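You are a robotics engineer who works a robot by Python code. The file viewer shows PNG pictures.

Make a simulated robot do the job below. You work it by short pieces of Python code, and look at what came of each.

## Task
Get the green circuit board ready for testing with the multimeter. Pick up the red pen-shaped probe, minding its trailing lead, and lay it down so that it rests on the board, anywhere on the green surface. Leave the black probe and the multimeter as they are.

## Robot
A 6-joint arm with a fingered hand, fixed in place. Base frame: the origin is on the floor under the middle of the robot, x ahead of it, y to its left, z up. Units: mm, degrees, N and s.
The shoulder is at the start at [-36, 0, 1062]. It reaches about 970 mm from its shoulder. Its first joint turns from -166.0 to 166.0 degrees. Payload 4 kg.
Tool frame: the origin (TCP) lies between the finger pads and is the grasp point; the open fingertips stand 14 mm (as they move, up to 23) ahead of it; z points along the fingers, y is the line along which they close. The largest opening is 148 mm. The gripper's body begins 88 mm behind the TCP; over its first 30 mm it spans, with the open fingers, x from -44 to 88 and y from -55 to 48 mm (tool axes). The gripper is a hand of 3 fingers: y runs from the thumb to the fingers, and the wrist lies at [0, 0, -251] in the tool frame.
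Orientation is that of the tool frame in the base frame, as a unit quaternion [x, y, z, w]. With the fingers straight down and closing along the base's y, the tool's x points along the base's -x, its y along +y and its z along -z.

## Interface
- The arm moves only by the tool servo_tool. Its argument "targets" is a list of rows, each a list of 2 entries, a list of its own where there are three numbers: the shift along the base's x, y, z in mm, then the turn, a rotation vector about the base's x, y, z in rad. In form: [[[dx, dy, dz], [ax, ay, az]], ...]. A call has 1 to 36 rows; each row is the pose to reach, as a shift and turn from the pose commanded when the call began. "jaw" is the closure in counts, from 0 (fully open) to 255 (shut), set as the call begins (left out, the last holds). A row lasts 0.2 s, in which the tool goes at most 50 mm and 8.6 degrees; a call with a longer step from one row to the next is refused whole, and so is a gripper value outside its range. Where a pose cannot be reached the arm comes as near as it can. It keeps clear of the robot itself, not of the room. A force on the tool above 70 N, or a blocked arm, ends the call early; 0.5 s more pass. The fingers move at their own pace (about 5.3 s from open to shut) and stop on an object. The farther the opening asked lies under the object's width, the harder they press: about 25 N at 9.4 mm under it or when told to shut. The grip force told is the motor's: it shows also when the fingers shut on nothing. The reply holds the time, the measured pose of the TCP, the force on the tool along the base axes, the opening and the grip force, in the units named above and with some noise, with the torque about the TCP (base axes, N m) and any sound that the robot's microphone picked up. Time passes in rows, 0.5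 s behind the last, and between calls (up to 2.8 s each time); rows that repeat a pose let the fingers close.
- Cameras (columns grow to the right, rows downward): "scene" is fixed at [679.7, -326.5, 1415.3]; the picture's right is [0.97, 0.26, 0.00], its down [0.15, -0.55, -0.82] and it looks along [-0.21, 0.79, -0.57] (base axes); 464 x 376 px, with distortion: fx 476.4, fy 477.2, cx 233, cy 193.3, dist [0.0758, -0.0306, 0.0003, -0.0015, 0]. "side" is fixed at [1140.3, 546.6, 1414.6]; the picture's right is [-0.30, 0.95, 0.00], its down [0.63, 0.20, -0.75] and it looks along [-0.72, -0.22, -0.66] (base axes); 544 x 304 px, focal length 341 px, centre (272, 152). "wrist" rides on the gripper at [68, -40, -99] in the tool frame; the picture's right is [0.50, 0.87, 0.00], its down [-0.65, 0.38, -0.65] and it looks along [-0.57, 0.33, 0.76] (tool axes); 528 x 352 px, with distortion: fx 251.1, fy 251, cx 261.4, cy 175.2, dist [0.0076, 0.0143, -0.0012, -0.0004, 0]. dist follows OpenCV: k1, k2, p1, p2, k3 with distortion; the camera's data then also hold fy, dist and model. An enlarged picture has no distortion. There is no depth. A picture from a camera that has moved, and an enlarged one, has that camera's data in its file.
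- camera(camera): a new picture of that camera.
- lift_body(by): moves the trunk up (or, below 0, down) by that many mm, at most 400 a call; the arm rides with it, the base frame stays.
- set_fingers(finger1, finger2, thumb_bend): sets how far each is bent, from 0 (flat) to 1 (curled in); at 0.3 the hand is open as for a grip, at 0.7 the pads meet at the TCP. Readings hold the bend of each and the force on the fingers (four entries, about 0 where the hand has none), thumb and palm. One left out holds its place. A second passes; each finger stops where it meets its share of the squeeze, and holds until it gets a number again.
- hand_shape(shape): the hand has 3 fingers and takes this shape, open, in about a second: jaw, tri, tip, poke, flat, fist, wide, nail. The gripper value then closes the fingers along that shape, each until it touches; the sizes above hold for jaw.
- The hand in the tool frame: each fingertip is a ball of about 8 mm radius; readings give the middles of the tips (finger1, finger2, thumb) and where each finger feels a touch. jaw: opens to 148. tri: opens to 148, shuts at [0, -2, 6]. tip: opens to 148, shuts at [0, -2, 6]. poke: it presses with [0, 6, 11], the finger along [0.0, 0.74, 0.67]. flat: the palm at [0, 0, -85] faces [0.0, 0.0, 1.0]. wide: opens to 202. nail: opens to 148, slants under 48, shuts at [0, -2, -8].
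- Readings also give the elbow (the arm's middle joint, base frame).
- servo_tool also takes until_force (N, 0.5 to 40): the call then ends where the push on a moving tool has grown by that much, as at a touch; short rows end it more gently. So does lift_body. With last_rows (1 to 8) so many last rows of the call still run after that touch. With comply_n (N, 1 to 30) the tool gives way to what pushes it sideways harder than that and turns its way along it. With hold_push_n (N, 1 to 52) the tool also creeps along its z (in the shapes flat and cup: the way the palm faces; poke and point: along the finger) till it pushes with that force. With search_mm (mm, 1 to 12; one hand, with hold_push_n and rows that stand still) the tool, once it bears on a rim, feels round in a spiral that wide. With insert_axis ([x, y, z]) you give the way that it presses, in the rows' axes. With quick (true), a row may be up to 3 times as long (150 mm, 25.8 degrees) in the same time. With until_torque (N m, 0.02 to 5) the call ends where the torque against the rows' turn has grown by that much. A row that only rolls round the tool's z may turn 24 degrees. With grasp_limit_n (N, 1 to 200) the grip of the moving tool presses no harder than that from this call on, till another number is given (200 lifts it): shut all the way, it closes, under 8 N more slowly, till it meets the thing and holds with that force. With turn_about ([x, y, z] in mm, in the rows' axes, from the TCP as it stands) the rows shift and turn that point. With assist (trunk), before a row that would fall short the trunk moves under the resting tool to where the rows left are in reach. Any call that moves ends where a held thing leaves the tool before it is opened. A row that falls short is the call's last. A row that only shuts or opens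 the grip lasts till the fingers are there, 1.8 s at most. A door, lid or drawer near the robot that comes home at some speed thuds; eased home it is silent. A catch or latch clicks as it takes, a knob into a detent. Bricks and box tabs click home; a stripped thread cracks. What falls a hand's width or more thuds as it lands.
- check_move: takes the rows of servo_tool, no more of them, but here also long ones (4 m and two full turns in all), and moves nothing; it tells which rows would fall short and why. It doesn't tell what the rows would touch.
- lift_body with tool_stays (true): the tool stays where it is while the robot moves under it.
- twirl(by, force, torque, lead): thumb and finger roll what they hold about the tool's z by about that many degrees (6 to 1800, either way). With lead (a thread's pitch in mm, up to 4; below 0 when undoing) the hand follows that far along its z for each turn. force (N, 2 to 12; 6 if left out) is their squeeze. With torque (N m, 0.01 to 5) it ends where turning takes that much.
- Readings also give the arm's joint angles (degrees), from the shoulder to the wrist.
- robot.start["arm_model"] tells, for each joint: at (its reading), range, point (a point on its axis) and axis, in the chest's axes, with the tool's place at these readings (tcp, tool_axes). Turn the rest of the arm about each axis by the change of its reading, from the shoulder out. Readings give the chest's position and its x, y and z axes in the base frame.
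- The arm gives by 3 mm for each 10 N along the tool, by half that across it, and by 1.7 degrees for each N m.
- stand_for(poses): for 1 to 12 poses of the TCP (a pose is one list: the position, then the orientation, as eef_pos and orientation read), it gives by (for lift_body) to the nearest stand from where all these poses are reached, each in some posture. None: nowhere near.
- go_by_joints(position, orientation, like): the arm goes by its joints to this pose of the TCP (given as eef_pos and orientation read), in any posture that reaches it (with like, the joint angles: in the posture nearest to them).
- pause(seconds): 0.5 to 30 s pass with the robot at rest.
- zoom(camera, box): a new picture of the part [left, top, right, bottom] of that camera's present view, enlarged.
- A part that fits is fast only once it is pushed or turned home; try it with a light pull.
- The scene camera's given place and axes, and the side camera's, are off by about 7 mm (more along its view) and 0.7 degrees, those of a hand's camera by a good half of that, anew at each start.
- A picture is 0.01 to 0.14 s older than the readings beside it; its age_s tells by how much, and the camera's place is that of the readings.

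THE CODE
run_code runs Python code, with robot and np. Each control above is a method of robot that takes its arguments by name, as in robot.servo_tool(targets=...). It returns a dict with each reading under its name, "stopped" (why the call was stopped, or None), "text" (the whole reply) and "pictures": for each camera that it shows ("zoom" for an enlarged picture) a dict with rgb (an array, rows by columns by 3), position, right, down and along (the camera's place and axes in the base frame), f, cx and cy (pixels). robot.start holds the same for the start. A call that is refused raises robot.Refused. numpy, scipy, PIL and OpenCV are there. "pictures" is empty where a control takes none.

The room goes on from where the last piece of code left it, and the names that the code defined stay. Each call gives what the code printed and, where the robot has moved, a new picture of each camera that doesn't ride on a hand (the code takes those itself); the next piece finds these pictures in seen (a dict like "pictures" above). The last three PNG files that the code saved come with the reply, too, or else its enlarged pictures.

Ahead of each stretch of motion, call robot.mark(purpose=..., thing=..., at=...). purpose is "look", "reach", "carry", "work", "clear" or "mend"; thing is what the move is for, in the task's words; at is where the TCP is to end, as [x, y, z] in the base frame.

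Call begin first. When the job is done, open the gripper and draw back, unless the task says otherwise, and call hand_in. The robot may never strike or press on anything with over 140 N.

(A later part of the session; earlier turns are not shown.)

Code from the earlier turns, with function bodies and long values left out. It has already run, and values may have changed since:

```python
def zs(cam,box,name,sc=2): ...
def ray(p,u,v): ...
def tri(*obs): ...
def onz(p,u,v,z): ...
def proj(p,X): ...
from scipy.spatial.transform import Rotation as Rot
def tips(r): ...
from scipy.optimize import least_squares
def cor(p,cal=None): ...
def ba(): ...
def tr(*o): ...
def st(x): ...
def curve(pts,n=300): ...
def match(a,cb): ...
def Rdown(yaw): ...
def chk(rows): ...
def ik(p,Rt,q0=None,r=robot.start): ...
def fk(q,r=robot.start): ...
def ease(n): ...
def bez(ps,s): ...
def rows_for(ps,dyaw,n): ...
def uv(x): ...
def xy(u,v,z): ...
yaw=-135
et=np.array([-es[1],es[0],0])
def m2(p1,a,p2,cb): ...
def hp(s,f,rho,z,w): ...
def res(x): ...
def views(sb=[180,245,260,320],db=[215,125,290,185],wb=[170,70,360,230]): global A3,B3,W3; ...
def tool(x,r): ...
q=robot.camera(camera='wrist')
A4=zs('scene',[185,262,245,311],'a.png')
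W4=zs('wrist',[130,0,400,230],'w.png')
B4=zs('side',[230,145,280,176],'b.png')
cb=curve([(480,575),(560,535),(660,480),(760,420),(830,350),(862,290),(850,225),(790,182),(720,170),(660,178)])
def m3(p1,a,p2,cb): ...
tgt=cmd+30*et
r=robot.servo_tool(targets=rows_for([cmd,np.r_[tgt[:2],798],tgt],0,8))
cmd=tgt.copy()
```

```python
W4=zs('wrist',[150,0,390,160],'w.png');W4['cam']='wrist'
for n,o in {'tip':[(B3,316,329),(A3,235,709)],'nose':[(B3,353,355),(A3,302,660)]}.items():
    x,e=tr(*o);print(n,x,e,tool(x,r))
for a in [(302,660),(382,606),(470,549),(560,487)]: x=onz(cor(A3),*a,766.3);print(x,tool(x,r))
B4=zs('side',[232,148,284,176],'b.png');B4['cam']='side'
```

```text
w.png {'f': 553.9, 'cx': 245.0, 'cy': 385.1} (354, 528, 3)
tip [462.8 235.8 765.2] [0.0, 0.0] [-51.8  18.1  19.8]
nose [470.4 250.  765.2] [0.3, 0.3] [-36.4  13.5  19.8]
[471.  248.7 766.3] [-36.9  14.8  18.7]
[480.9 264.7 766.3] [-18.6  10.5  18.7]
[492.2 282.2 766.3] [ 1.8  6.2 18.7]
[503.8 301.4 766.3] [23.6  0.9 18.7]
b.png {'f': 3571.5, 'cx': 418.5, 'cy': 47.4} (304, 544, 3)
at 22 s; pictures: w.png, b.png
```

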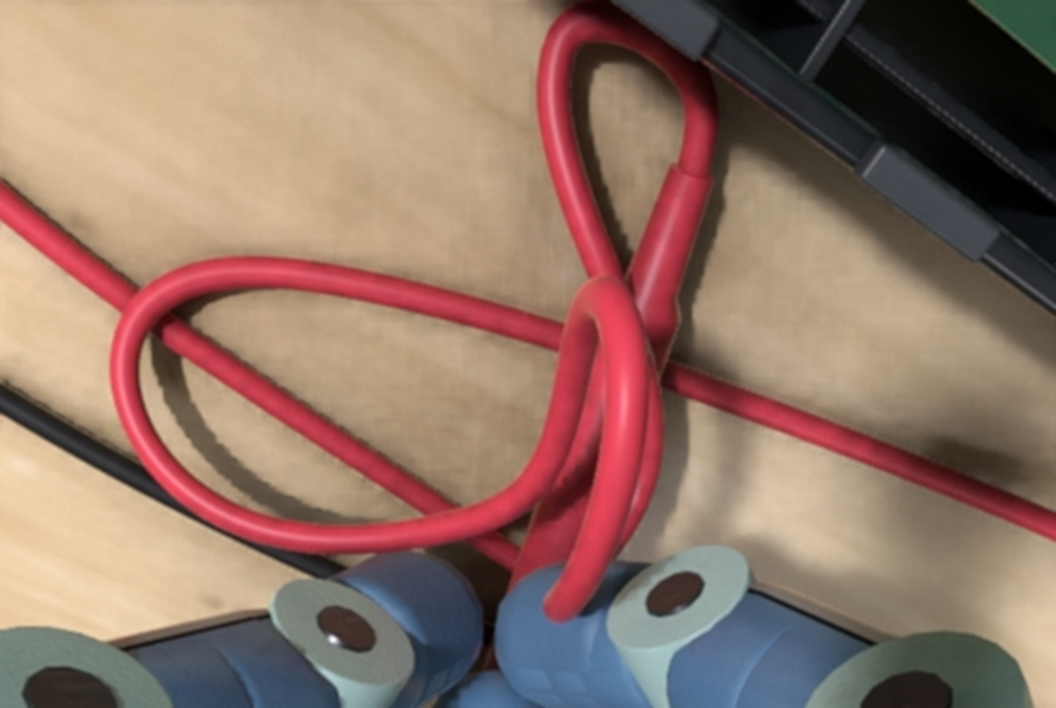

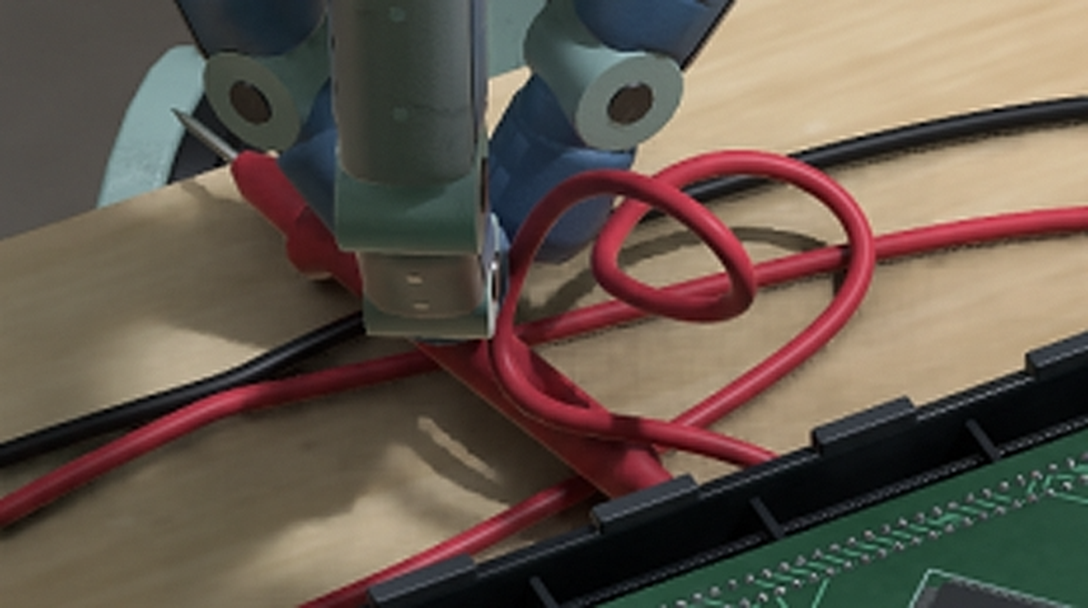

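```python
rear=onz(cor(W4),690,172,766.3);nose=np.array([470.6,249.5,766.]);print(rear,np.linalg.norm(rear-nose))
es=rear-nose;es[2]=0;es/=np.linalg.norm(es);et=np.array([-es[1],es[0],0]);a_=np.degrees(np.arctan2(es[1],es[0]));print(a_)
col=nose+19.3*es
tgt=col+21.5*es-3.5*et;tgt[2]=796
ny=a_-180
robot.mark(purpose='mend',thing='red probe',at=[float(tgt[0]),float(tgt[1]),774.5])
d=tgt-cmd;dy=np.radians(ny-yaw)
rows=[[[float(d[0]*s),float(d[1]*s),float(z)],[0,0,float(dy*s)]] for s,z in ((0,8),(.15,12),(.55,13),(.9,13),(1,13))]
r=robot.servo_tool(targets=rows,jaw=210,grasp_limit_n=6);cmd=tgt.copy();yaw=ny
print(tgt,r['text'])
views(sb=[180,245,250,310],db=[225,135,290,180],wb=[150,30,390,230])
```

```text
[518.7 331.4 766.3] 94.98057696181888
59.57421619803873
[494.28001218 282.90878662 796.        ] clock: 23.8
eef_pos: [494.7, 282.9, 795.1]
orientation: [0.867, 0.498, 0.0, 0.0]
force: [-0.1, 0.5, -0.4]
ft_torque: [0.0, -0.02, 0.02]
grip_width: 24.8
grasp_force: 0.2
shape: jaw
bend: [0.62, 0.63, 0.63]
finger forces: [0.0, 0.1, 0.0, 0.1, 0.1, 0.0]
fingertips: [[19.4, 11.3, 5.5], [-19.3, 10.5, 6.5], [-0.1, -21.0, 6.0]]
joint angles: [-28.3, 44.7, 0.0, 79.7, -6.4, 47.1, 62.6]
elbow: [256.0, 139.5, 1253.9]
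joints allow a turn about the tool's z of: [110.0, -230.0]
trunk travel left (down, up): [-214.0, 103.0]
chest position: [-64.6, 0.1, 1066.8]
chest axes: [[0.9848, 0.0, -0.1734], [0.0, 1.0, 0.0], [0.1734, 0.0, 0.9848]]
w.png {'f': 446.4, 'cx': 248.6, 'cy': 256.6} (354, 528, 3)
a.png {'f': 2810.2, 'cx': 337.7, 'cy': -303.9} (380, 464, 3)
b.png {'f': 2306.3, 'cx': 370.0, 'cy': 114.8} (304, 544, 3)
at 24 s; pictures: scene, side, w.png, a.png, b.png
```

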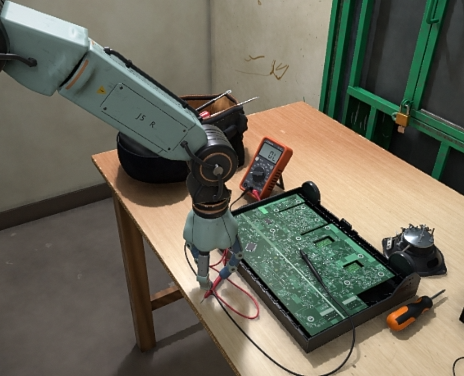

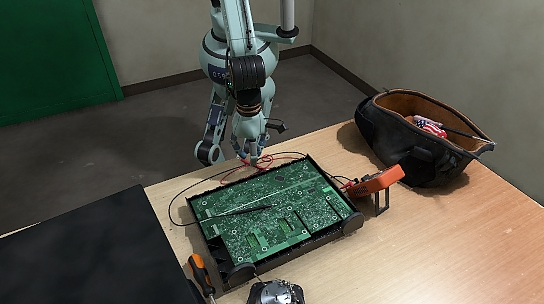

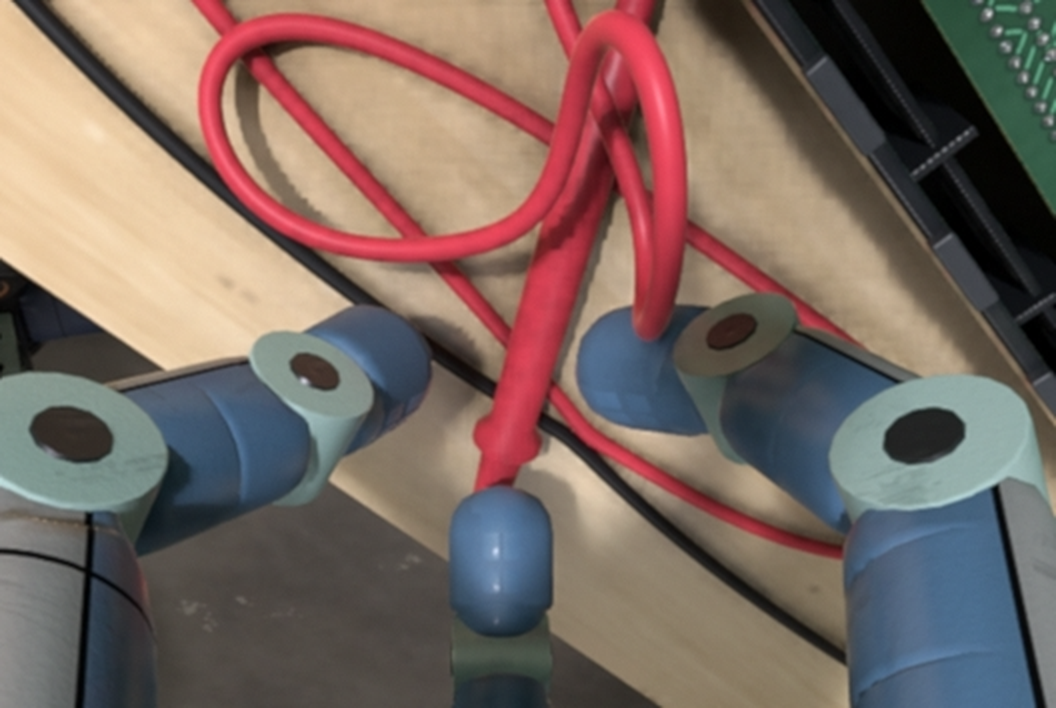

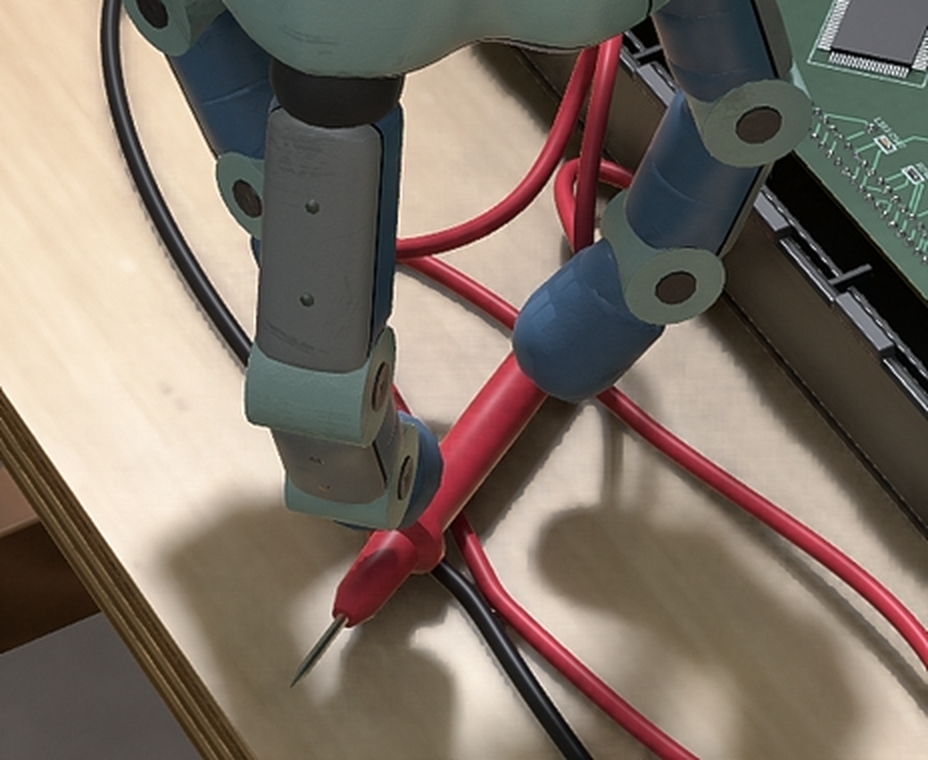

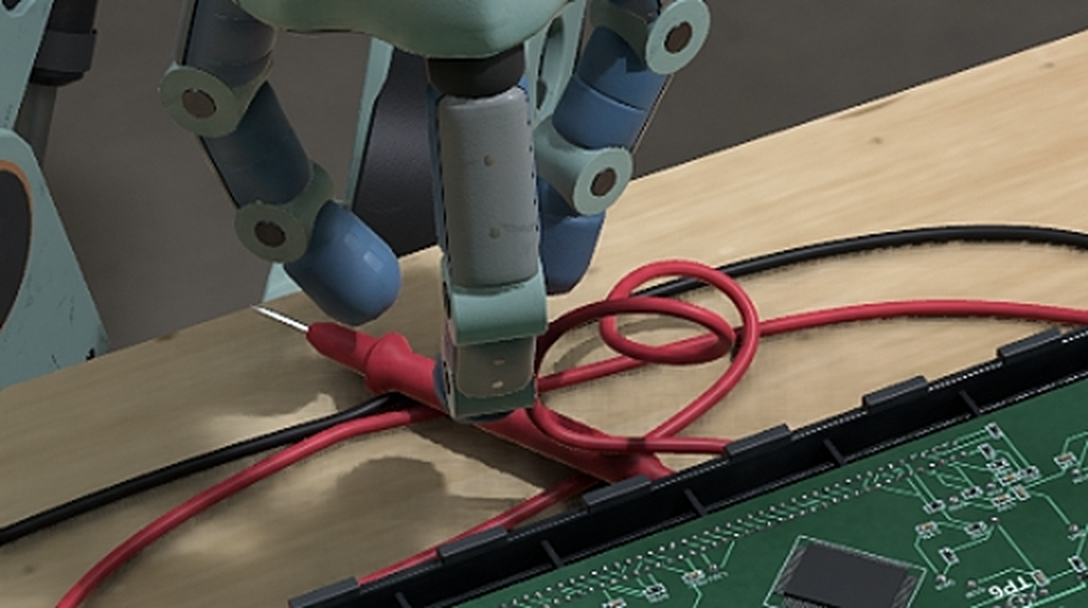

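```python
W4=zs('wrist',[150,0,390,160],'w.png');W4['cam']='wrist'
Q={}
for n,o in {'tip':[(B3,253,307),(A3,291,688)],'nose':[(B3,311,332),(A3,343,617)],'collar':[(B3,388,364),(A3,412,545),(W3,507,440)]}.items():
    x,e=tr(*o);Q[n]=x;print(n,x,e,tool(x,r))
col=Q['collar'];b_=onz(cor(W3),580,190,766.3);print(b_)
es=b_-Q['nose'];es[2]=0;es/=np.linalg.norm(es);et=np.array([-es[1],es[0],0]);a_=np.degrees(np.arctan2(es[1],es[0]));print(a_)
L={}
for cam,d in ((W3,{'black':[(100,78),(180,155),(310,262),(440,355),(485,385),(560,430),(590,457),(650,515),(750,595)],'red1':[(300,115),(380,198),(460,283),(500,330),(562,402),(595,442),(680,490),(760,528)],'red2':[(400,55),(470,90),(530,125),(705,243),(760,283)]}),
              (A3,{'black':[(450,578),(480,612),(520,670),(560,735)],'red1':[(462,530),(485,585),(530,630),(620,705)],'red2':[(440,277),(505,318),(615,402),(700,465),(800,530)]})):
    for n,pts in d.items():
        L[cam['cam']+n]=np.array([st(onz(cor(cam),*p,760.3))[:2] for p in pts]);print(cam['cam'],n,L[cam['cam']+n].tolist())
cb=curve([(720,447),(640,446),(590,441),(550,422),(532,385),(545,340),(585,312),(650,303),(705,318),(727,340),(690,357),(640,350),(608,325),(625,285),(680,267),(730,285),(750,325)])
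for a in [(620,150),(638,210),(645,280),(652,330),(668,250),(668,150),(650,60),(615,25),(580,70),(560,160),(520,220),(450,247),(380,248),(290,222),(225,160)]:
    print(a,[st(x).tolist() for x in m3(cor(W3),a,cor(B3),cb)])
print('tcp',st(np.array(r['eef_pos'])),[st(t) for t in tips(r)])
```

```text
w.png {'f': 553.9, 'cx': 245.0, 'cy': 385.1} (354, 528, 3)
tip [487.5 233.4 765. ] [0.1, 0.1] [-46.4  18.7  30.1]
nose [491.3 248.2 765.7] [0.1, 0.1] [-31.7  14.5  29.4]
collar [497.  265.7 766.5] [1.8, 0.9, 1.4] [-13.7  10.7  28.6]
[508.5 311.3 766.3]
74.75256478616977
wrist black [[42.6, 73.6], [34.1, 61.9], [21.5, 40.1], [9.5, 14.8], [5.3, 5.3], [-0.9, -11.4], [-5.7, -19.3], [-17.2, -36.6], [-34.3, -67.8]]
wrist red1 [[45.0, 44.5], [35.4, 30.5], [24.3, 14.6], [17.2, 5.6], [5.4, -9.8], [-2.0, -19.0], [-9.2, -40.0], [-14.6, -60.8]]
wrist red2 [[57.0, 31.4], [55.1, 20.4], [52.5, 10.4], [41.8, -23.2], [37.5, -35.4]]
scene black [[0.9, -6.4], [-2.8, -14.0], [-9.7, -25.5], [-17.7, -37.3]]
scene red1 [[10.4, -2.8], [2.4, -11.8], [-2.0, -22.6], [-8.1, -42.1]]
scene red2 [[56.5, 29.7], [53.7, 15.5], [46.4, -9.6], [41.3, -28.2], [37.0, -48.7]]
(620, 150) [[56.9, -1.1, 774.3], [67.5, 7.0, 810.9], [63.9, 4.4, 798.7], [70.4, 9.2, 820.5]]
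(638, 210) [[50.7, -5.7, 778.0], [62.3, 3.2, 811.6], [59.5, 1.0, 803.0], [65.4, 5.5, 820.0]]
(645, 280) [[44.9, -7.7, 787.3], [53.8, -1.3, 808.4]]
(652, 330) []
(668, 250) [[48.9, -9.8, 785.0], [59.7, -0.9, 813.1], [59.5, -1.2, 812.3], [60.9, 0.0, 816.1]]
(668, 150) [[60.3, -6.0, 780.1], [69.7, 3.3, 814.7], [66.7, 0.3, 803.2], [72.2, 5.9, 823.8]]
(650, 60) [[69.7, 0.1, 779.2], [76.0, 7.2, 811.7], [74.5, 5.3, 802.1], [78.2, 9.5, 821.5]]
(615, 25) [[71.8, 5.3, 776.1], [77.2, 10.7, 807.0], [76.3, 9.6, 800.9], [79.1, 12.4, 817.3]]
(580, 70) [[64.4, 7.1, 770.8], [72.4, 12.5, 806.0], [70.1, 10.9, 795.4], [74.7, 14.1, 816.6]]
(560, 160) [[50.9, 5.4, 766.4], [63.2, 11.6, 805.4], [59.4, 9.6, 792.7], [66.5, 13.2, 815.6]]
(520, 220) [[38.5, 8.0, 762.3], [53.3, 13.2, 799.6], [50.4, 12.1, 791.5], [57.1, 14.4, 808.8]]
(450, 247) [[27.8, 17.4, 754.5], [43.2, 19.8, 788.9]]
(380, 248) [[18.4, 29.3, 741.8], [35.4, 28.8, 777.8]]
(290, 222) [[6.2, 49.4, 714.7], [29.8, 43.6, 765.0], [26.7, 44.4, 758.1], [34.8, 42.3, 775.5]]
(225, 160) [[7.0, 68.1, 693.0], [34.0, 55.5, 757.9], [25.5, 59.6, 736.9], [40.8, 52.3, 774.2]]
tcp [ 16.    6.7 795.1] [array([ 31.8,  -9.2, 789.6]), array([ -5.4,   1.6, 788.6]), array([ 21.3,  27.1, 789.1])]
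at 24 s; pictures: w.png
```

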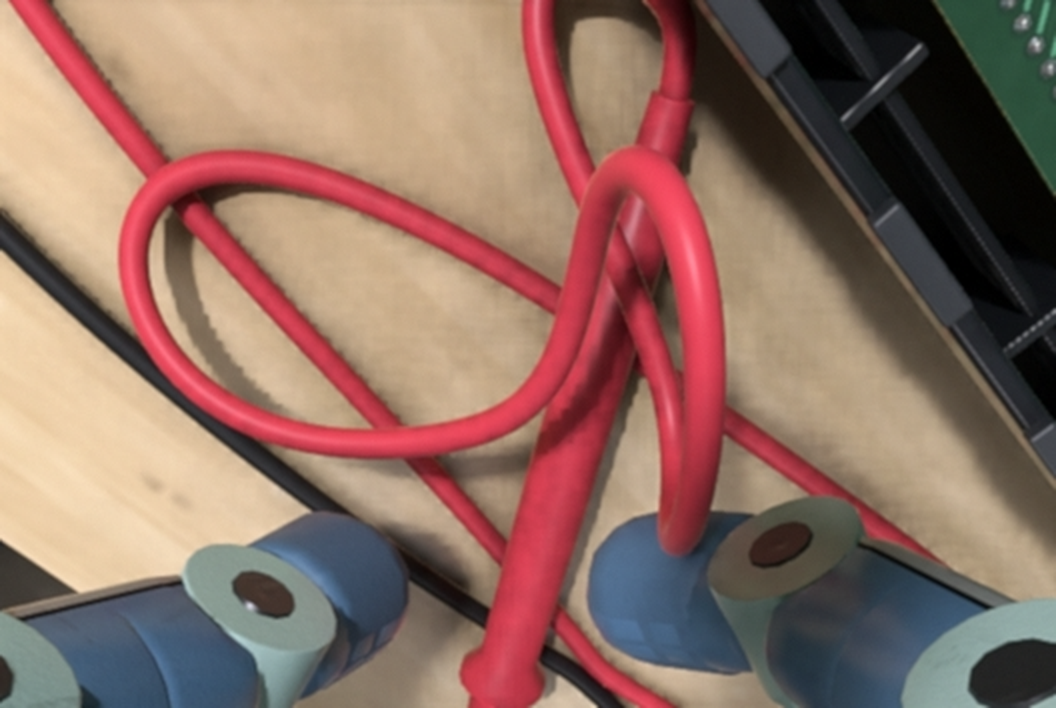

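```python
def sw(s,t,z): p=col+s*es+t*et;p[2]=z;return p
goal=[sw(34,-12.0,0)[:2],sw(-10.5,-11.4,0)[:2],sw(15.8,14.5,0)[:2]]
def f(x):
    R=Rdown(x[2]);return np.concatenate([x[:2]+R.apply([rr*np.cos(np.radians(a)),rr*np.sin(np.radians(a)),0])[:2]-gq for rr,a,gq in zip(x[3:],(30,150,-90),goal)])
x=least_squares(f,[500,280,-108,25,25,14]).x;print(x.round(1))
bends=0.3+(82-x[3:])/185;print(bends)
Rg=Rot.from_rotvec(es*np.radians(4))*Rdown(x[2])
tgt=np.r_[x[:2],765.8]-Rg.apply([0,0,6]);print(tgt)
robot.mark(purpose='mend',thing='red probe',at=[float(tgt[0]),float(tgt[1]),774.5])
r=robot.set_fingers(finger1=float(bends[0]),finger2=float(bends[1]),thumb_bend=float(bends[2]));print(r['fingertips'],r['bend'])
rv=(Rg*Rdown(yaw).inv()).as_rotvec();d=tgt-cmd
rows=[[[float(d[0]*s),float(d[1]*s),float(z-cmd[2])],[float(a) for a in rv*s]] for s,z in ((.15,795.5),(.45,794),(.75,791.5),(.95,788),(1,784),(1,780.5),(1,778),(1,776.5),(1,775),(1,773.5),(1,tgt[2]))]
r=robot.servo_tool(targets=rows,until_force=4,grasp_limit_n=8)
print(r['text']);print([st(t) for t in tips(r)])
views(sb=[185,255,250,315],db=[220,135,285,180],wb=[150,30,390,230])
```

```text
[ 500.   280.3 -109.3   23.1   28.2   13.6]
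[0.61828143 0.59087844 0.66976334]
[500.40042766 280.15749388 771.7853843 ]
[[21.0, 12.3, 6.1], [-23.3, 13.6, 6.2], [0.1, -14.3, 5.2]] [0.61, 0.6, 0.67]
clock: 27.3
eef_pos: [501.2, 279.6, 776.7]
orientation: [0.815, 0.578, -0.02, -0.025]
force: [0.3, -0.4, 1.1]
ft_torque: [0.02, -0.03, 0.0]
grip_width: 19.2
grasp_force: 0.0
shape: fingers
bend: [0.61, 0.6, 0.67]
finger forces: [0.0, 0.0, 0.0, 0.0, 0.0, 0.0]
fingertips: [[22.3, 13.2, 4.6], [-23.9, 14.4, 5.0], [0.1, -14.3, 5.2]]
joint angles: [-26.5, 48.6, 0.0, 74.8, -2.4, 50.6, 47.2]
elbow: [267.9, 136.9, 1229.8]
joints allow a turn about the tool's z of: [120.0, -220.0]
trunk travel left (down, up): [-214.0, 103.0]
chest position: [-64.7, 0.1, 1066.7]
chest axes: [[0.9848, 0.0, -0.1734], [0.0, 1.0, 0.0], [0.1734, 0.0, 0.9848]]
stopped in row 10: the force on the tool changed by as much as was asked; the commanded pose now lies on the row's line, as far along as the tool got
[array([ 35.8, -14.8, 771.2]), array([-10.3, -12.7, 770.9]), array([ 15.6,  14.2, 772.4])]
w.png {'f': 446.4, 'cx': 248.6, 'cy': 256.6} (354, 528, 3)
a.png {'f': 3045.0, 'cx': 330.6, 'cy': -392.8} (380, 464, 3)
b.png {'f': 2306.3, 'cx': 403.7, 'cy': 114.8} (304, 544, 3)
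at 27 s; pictures: scene, side, w.png, a.png, b.png
```

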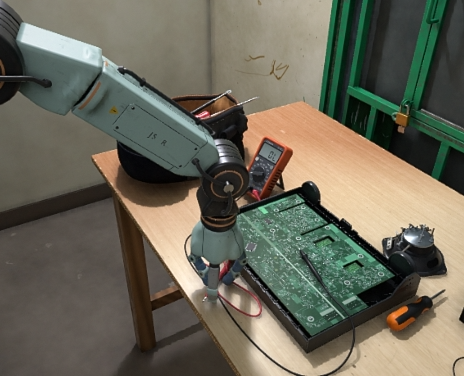

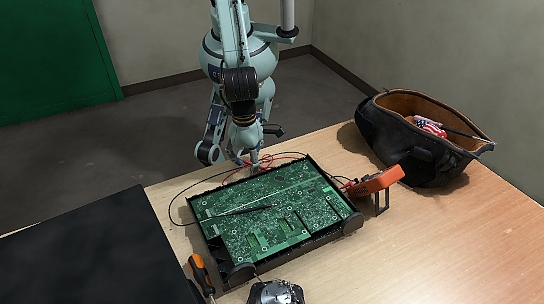

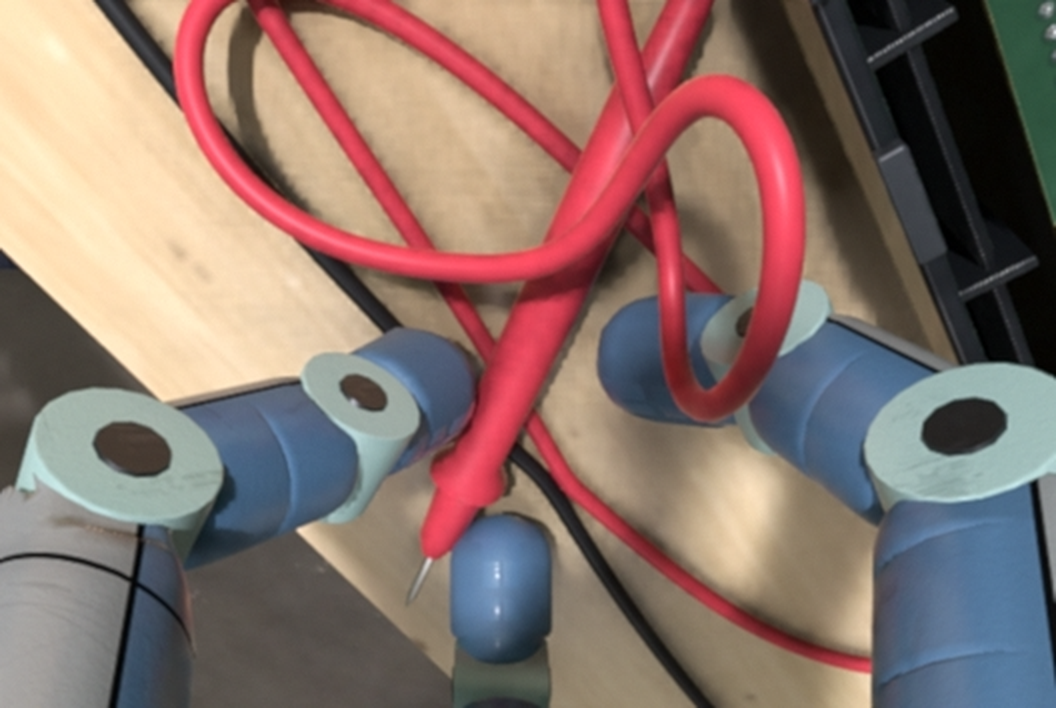

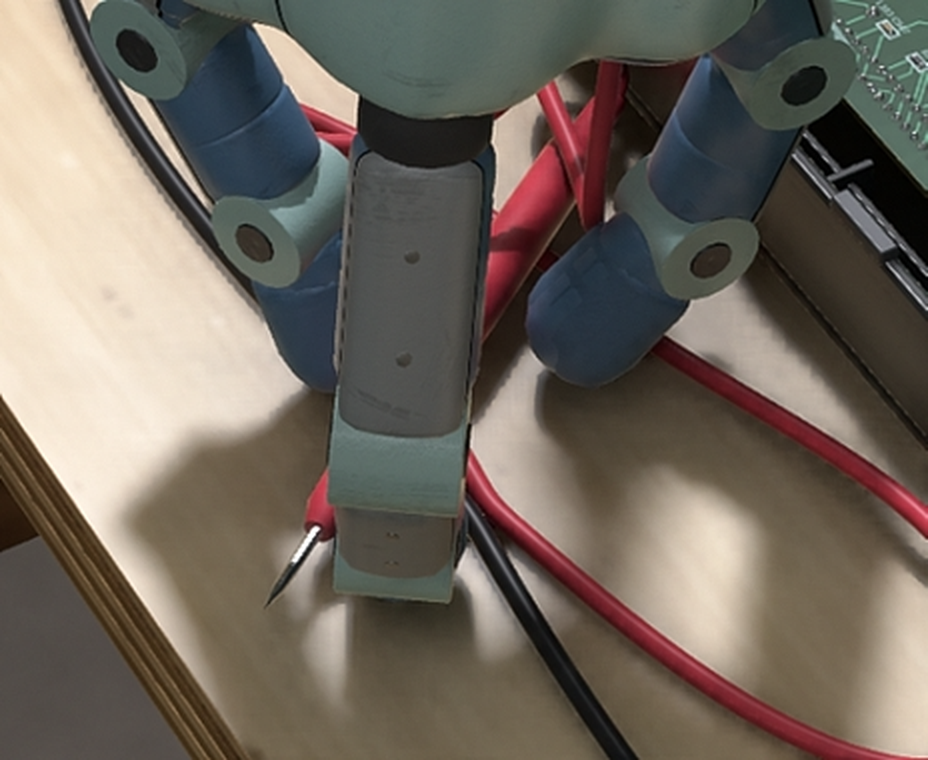

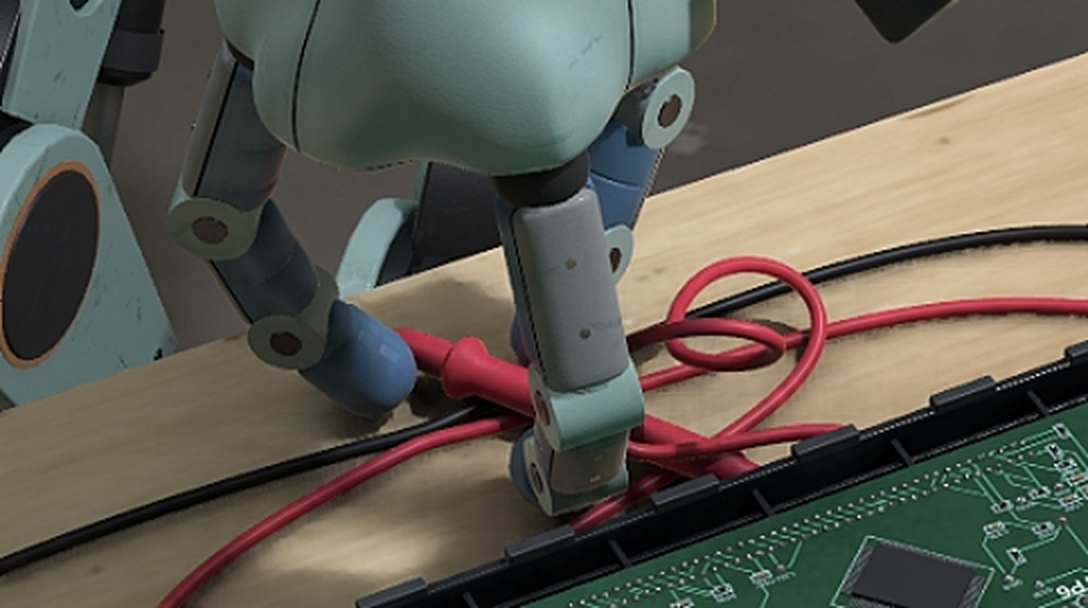

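```python
robot.mark(purpose='mend',thing='red probe',at=[500.0,280.0,774.5])
th=tips(r)[2];p=np.array(r['eef_pos']);rows=[]
for s in (.4,.8,1):
    R=Rot.from_rotvec(es*np.radians(5)*s)
    d=R.apply(p-th)-(p-th)+s*(1.2*et+np.array([0,0,-1.6]))
    rows.append([[float(a) for a in d],[float(a) for a in R.as_rotvec()]])
r=robot.servo_tool(targets=rows)
print(r['text']);print([st(t) for t in tips(r)])
if r['force'][2]<12:
    r=robot.set_fingers(thumb_bend=0.72)
    print(r['text']);print([st(t) for t in tips(r)])
views(sb=[185,255,250,315],db=[220,135,285,180],wb=[150,30,390,230])
```

```text
clock: 28.4
eef_pos: [500.9, 279.3, 776.4]
orientation: [0.813, 0.577, -0.048, -0.057]
force: [1.1, -2.0, 4.6]
ft_torque: [-0.08, -0.08, -0.01]
grip_width: 18.1
grasp_force: 2.7
shape: fingers
bend: [0.62, 0.6, 0.67]
finger forces: [1.8, 2.6, 0.0, 0.0, 0.0, 0.0]
fingertips: [[22.1, 11.7, 5.0], [-23.9, 14.4, 5.0], [0.1, -14.3, 5.2]]
touch: [[18.2, 14.0, 13.7], [-21.0, 18.2, 14.3], -]
joint angles: [-25.3, 50.9, 0.0, 69.9, 1.5, 56.7, 43.6]
elbow: [280.7, 136.5, 1214.5]
joints allow a turn about the tool's z of: [130.0, -210.0]
trunk travel left (down, up): [-214.0, 103.0]
chest position: [-64.8, -0.1, 1066.8]
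chest axes: [[0.9849, 0.0, -0.1733], [0.0, 1.0, 0.0002], [0.1733, -0.0002, 0.9849]]
[array([ 35.4, -12.5, 769.5]), array([-10.7, -12. , 769.6]), array([ 15.2,  14.7, 773.4])]
clock: 29.4
eef_pos: [500.4, 280.3, 777.1]
orientation: [0.812, 0.579, -0.049, -0.058]
force: [-2.4, 0.0, 5.6]
mean force: [-0.09, 0.2, 5.45]
ft_torque: [0.01, -0.09, 0.03]
grip_width: 14.0
grasp_force: 5.4
shape: fingers
bend: [0.62, 0.59, 0.7]
finger forces: [3.8, 3.6, 0.0, 0.0, 2.6, 0.0]
fingertips: [[18.8, 13.4, 5.7], [-23.1, 15.2, 5.2], [0.0, -9.8, 5.8]]
touch: [[15.6, 15.9, 14.0], [-22.8, 12.7, 9.5], [0.8, -3.1, 6.9]]
joint angles: [-25.3, 51.1, 0.0, 69.5, 1.7, 57.1, 43.3]
elbow: [279.1, 132.6, 1219.3]
trunk travel left (down, up): [-214.0, 103.0]
chest position: [-65.1, -0.1, 1066.7]
chest axes: [[0.9849, 0.0, -0.173], [0.0, 1.0, 0.0002], [0.173, -0.0002, 0.9849]]
[array([ 32.8, -13. , 769.2]), array([ -9.1, -12.1, 770. ]), array([ 15.6,  11.1, 772.8])]
w.png {'f': 446.4, 'cx': 248.6, 'cy': 256.6} (354, 528, 3)
a.png {'f': 3045.0, 'cx': 330.6, 'cy': -392.8} (380, 464, 3)
b.png {'f': 2306.3, 'cx': 403.7, 'cy': 114.8} (304, 544, 3)
at 29 s; pictures: scene, side, w.png, a.png, b.png
```

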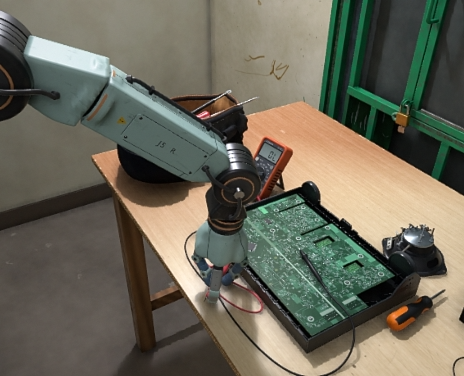

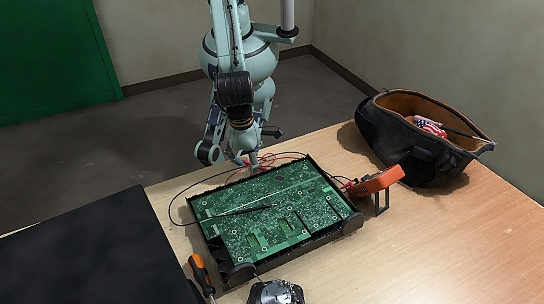

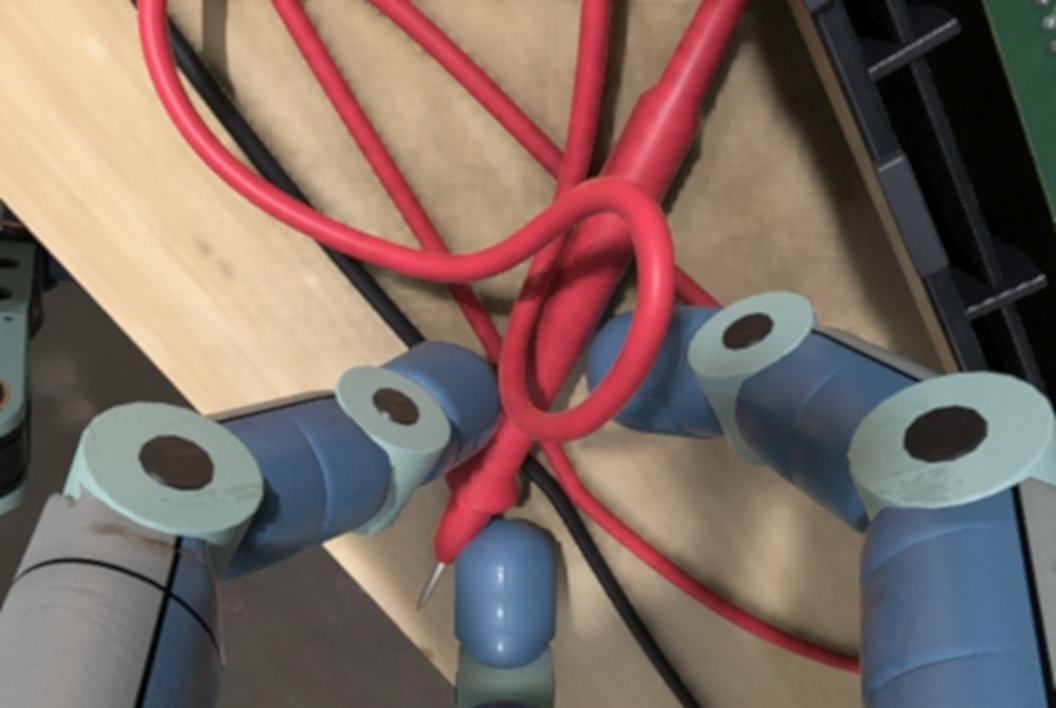

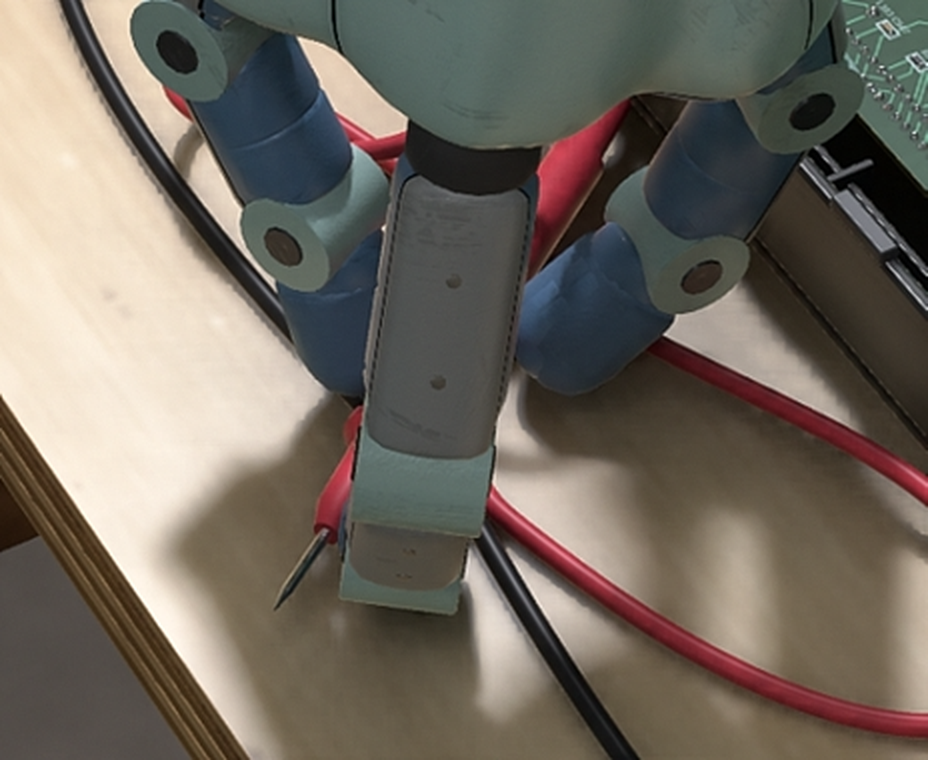

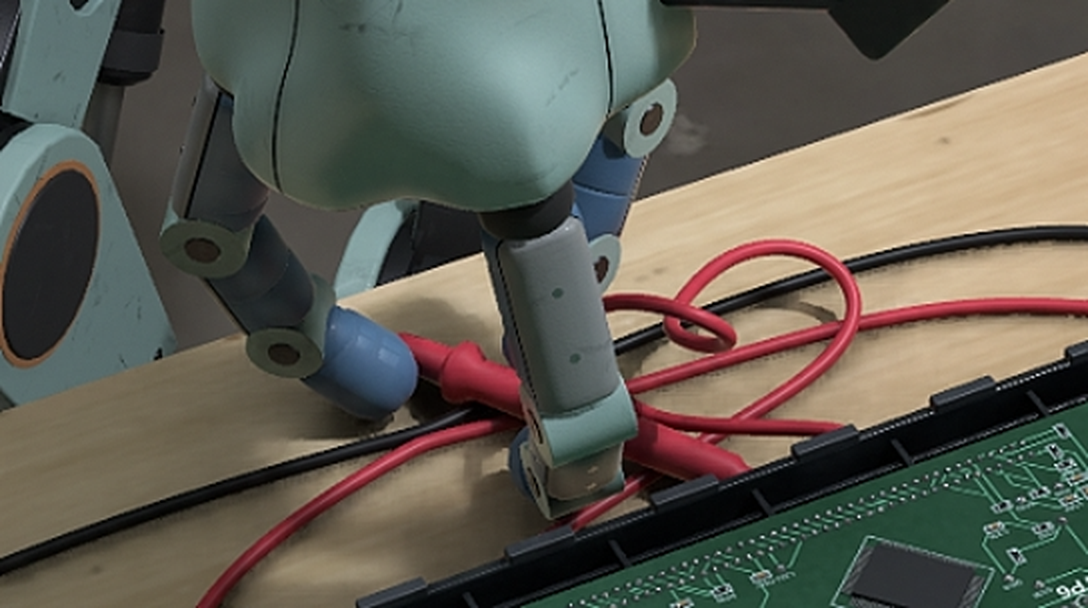

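```python
for n,o in {'tip':[(W3,418,611),(A3,273,612)],'nose':[(W3,445,559),(A3,326,531)],'collar':[(W3,483,489),(B3,464,371)],'bend':[(W3,668,110),(B3,722,466)]}.items():
    x,e=tr(*o);print(n,x,e,tool(x,r),st(x))
W4=zs('wrist',[215,100,320,205],'w.png');W4['cam']='wrist'
```

```text
tip [490.9 234.4 766.2] [0.5, 0.5] [-46.4   7.6  10.4] [-31.8  -2.3 766.2]
nose [494.  249.8 767.1] [0.5, 0.5] [-30.8   5.4   9.7] [-16.1  -1.3 767.1]
collar [497.6 268.8 767.3] [1.4, 1.4] [-11.7   2.6   9.7] [3.100e+00 2.000e-01 7.673e+02]
bend [509.  330.5 767.2] [0.5, 0.5] [50.4 -6.7 10.4] [ 65.7   5.5 767.2]
w.png {'f': 847.2, 'cx': 243.2, 'cy': 253.4} (354, 528, 3)
at 29 s; pictures: w.png
```

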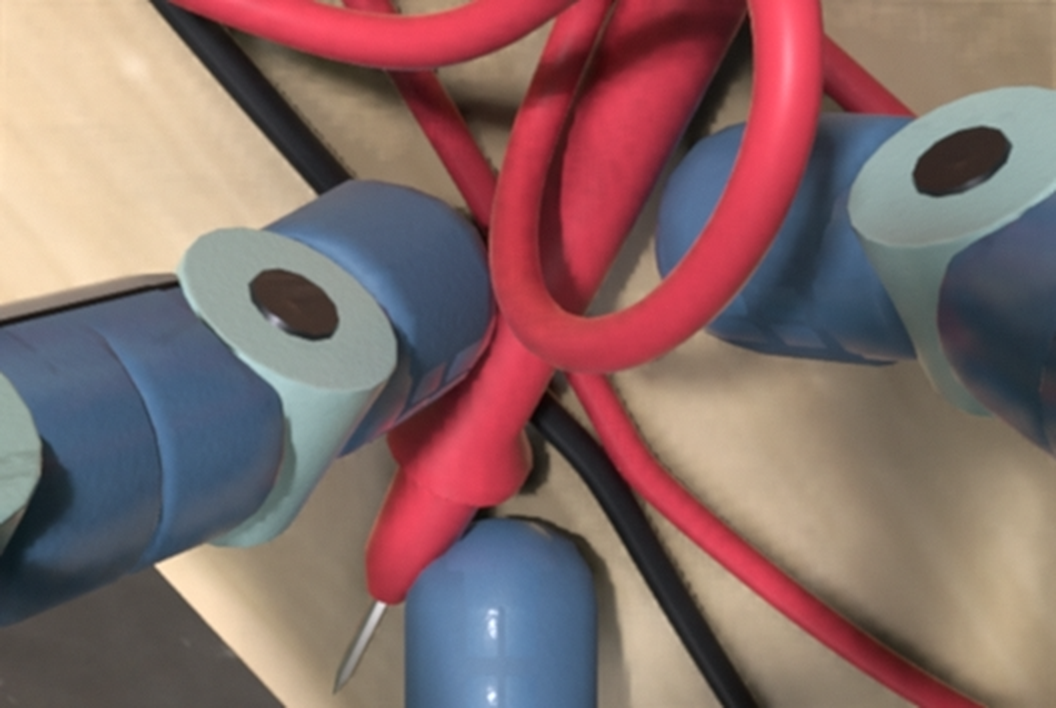

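```python
robot.mark(purpose='mend',thing='red probe',at=[500.4,280.0,776.5])
r=robot.servo_tool(targets=[[[0,0,1.2],[0,0,0]]],grasp_limit_n=12)
print(r['eef_pos'],r['force'],r['finger forces'],r.get('touch'))
r=robot.set_fingers(finger1=0.67,thumb_bend=0.725)
print(r['text']);print([st(t) for t in tips(r)])
views(sb=[185,255,250,315],db=[220,135,285,180],wb=[150,30,390,230])
```

```text
[499.7, 279.1, 777.8] [-3.0, -1.2, 5.2] [7.4, 6.0, 0.0, 0.0, 6.9, 0.0] [[19.4, 12.1, 10.9], [-22.8, 14.3, 8.0], [0.6, 0.8, 6.1]]
clock: 31.4
eef_pos: [500.8, 279.5, 777.8]
orientation: [0.812, 0.578, -0.049, -0.058]
force: [-1.2, 0.1, 4.0]
mean force: [-0.95, -0.5, 5.2]
ft_torque: [-0.04, -0.05, 0.05]
grip_width: 11.9
grasp_force: 6.1
shape: fingers
bend: [0.62, 0.59, 0.7]
finger forces: [2.6, 4.6, 0.0, 0.0, 4.8, 0.0]
fingertips: [[19.7, 12.3, 6.4], [-24.1, 16.8, 6.2], [-0.6, -5.8, 5.3]]
touch: [[18.8, 9.8, 11.6], [-23.0, 15.3, 10.6], [1.7, -0.6, 8.0]]
joint angles: [-25.3, 51.0, 0.0, 69.5, 1.6, 57.2, 43.3]
elbow: [282.2, 134.6, 1214.6]
trunk travel left (down, up): [-214.0, 103.0]
chest position: [-66.6, -0.6, 1067.5]
chest axes: [[0.9849, 0.0, -0.173], [0.0, 1.0, 0.0001], [0.173, -0.0001, 0.9849]]
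[array([ 33.1, -12.5, 769.4]), array([-10.9, -14.1, 769.4]), array([ 14.1,   6.5, 773.4])]
w.png {'f': 446.4, 'cx': 248.6, 'cy': 256.6} (354, 528, 3)
a.png {'f': 3045.0, 'cx': 330.6, 'cy': -392.8} (380, 464, 3)
b.png {'f': 2306.3, 'cx': 403.7, 'cy': 114.8} (304, 544, 3)
at 32 s; pictures: scene, side, w.png, a.png, b.png
```

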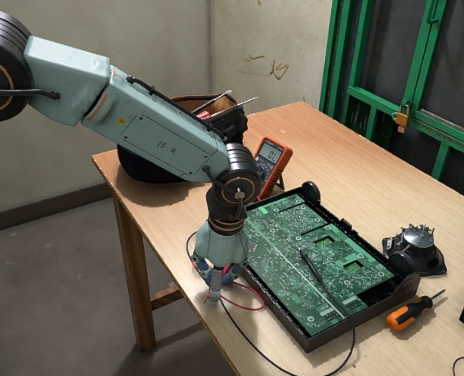

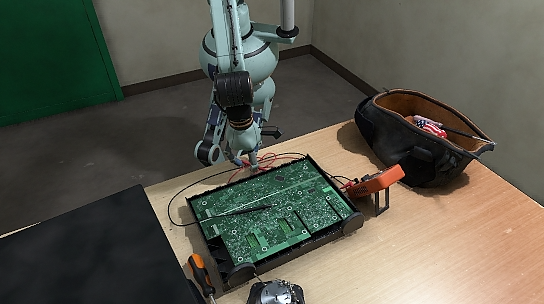

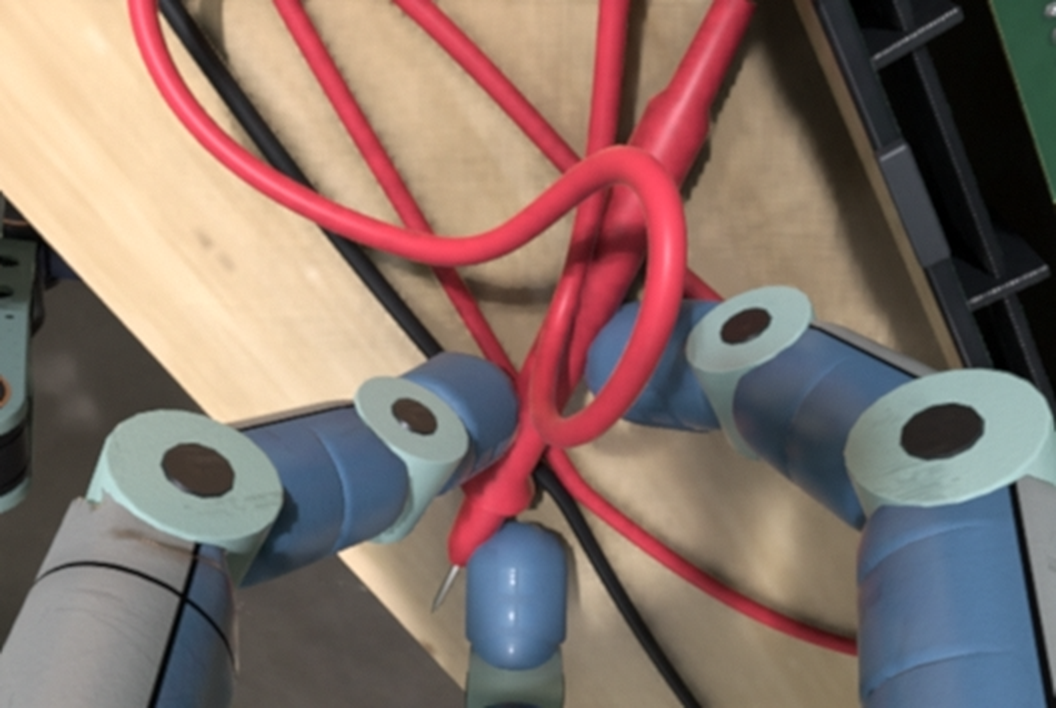

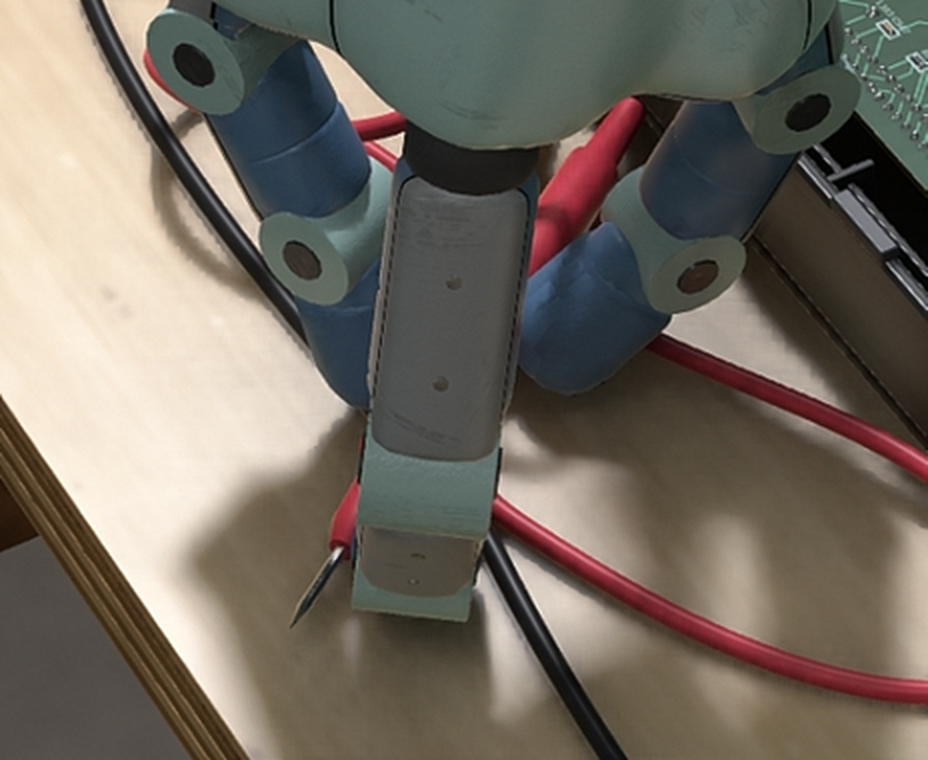

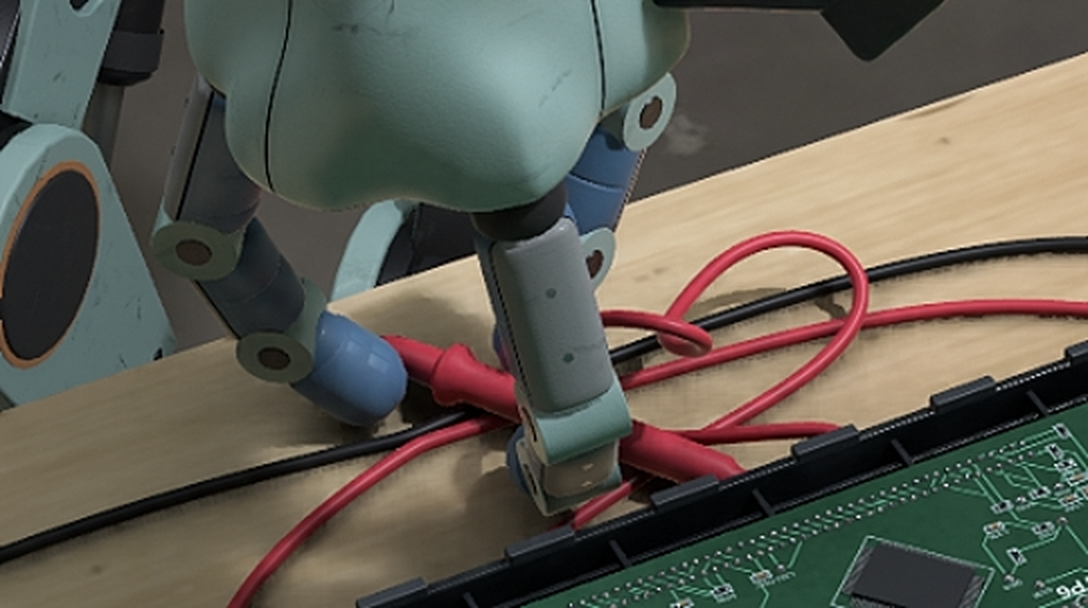

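```python
for n,o in {'tip':[(W3,432,614),(A3,290,629)],'nose':[(W3,459,563),(A3,342,547)],'bend':[(W3,676,120),(B3,719,469)]}.items():
    x,e=tr(*o);print(n,x,e,tool(x,r))
robot.mark(purpose='carry',thing='red probe',at=[500.4,280.0,796.0])
r=robot.servo_tool(targets=[[[0,0,z],[0,0,0]] for z in (3,8,14,20)])
print(r['text'])
views(sb=[175,240,260,320],db=[220,130,290,180],wb=[150,30,390,230])
```

```text
tip [494.4 232.6 765.5] [0.0, 0.0] [-46.3  11.1  11.3]
nose [497.4 248.  766.6] [0.0, 0.0] [-30.7   8.7  10.4]
bend [511.5 329.8 768.8] [0.4, 0.4] [51.1 -5.   9.2]
clock: 33.5
eef_pos: [500.3, 281.0, 793.5]
orientation: [0.813, 0.578, -0.05, -0.059]
force: [0.4, -0.1, 0.7]
ft_torque: [0.04, 0.03, 0.03]
grip_width: 8.4
grasp_force: 0.2
shape: fingers
bend: [0.63, 0.59, 0.71]
finger forces: [0.0, 0.1, 0.0, 0.0, 0.0, 0.1]
fingertips: [[18.8, 11.4, 5.6], [-24.0, 15.8, 6.3], [-0.5, -3.4, 2.3]]
joint angles: [-25.4, 49.6, 0.0, 69.7, 1.7, 58.5, 43.5]
elbow: [277.7, 132.6, 1222.7]
joints allow a turn about the tool's z of: [130.0, -210.0]
trunk travel left (down, up): [-214.0, 103.0]
chest position: [-66.2, -0.6, 1067.6]
chest axes: [[0.9849, 0.0, -0.1733], [0.0, 1.0, 0.0001], [0.1733, -0.0001, 0.9849]]
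stopped in row 4: the held thing left the tool; the commanded pose is now the measured one
w.png {'f': 446.4, 'cx': 248.6, 'cy': 256.6} (354, 528, 3)
a.png {'f': 2284.6, 'cx': 305.9, 'cy': -223.2} (380, 464, 3)
b.png {'f': 2075.6, 'cx': 375.4, 'cy': 133.8} (304, 544, 3)
at 33 s; pictures: scene, side, w.png, a.png, b.png
```

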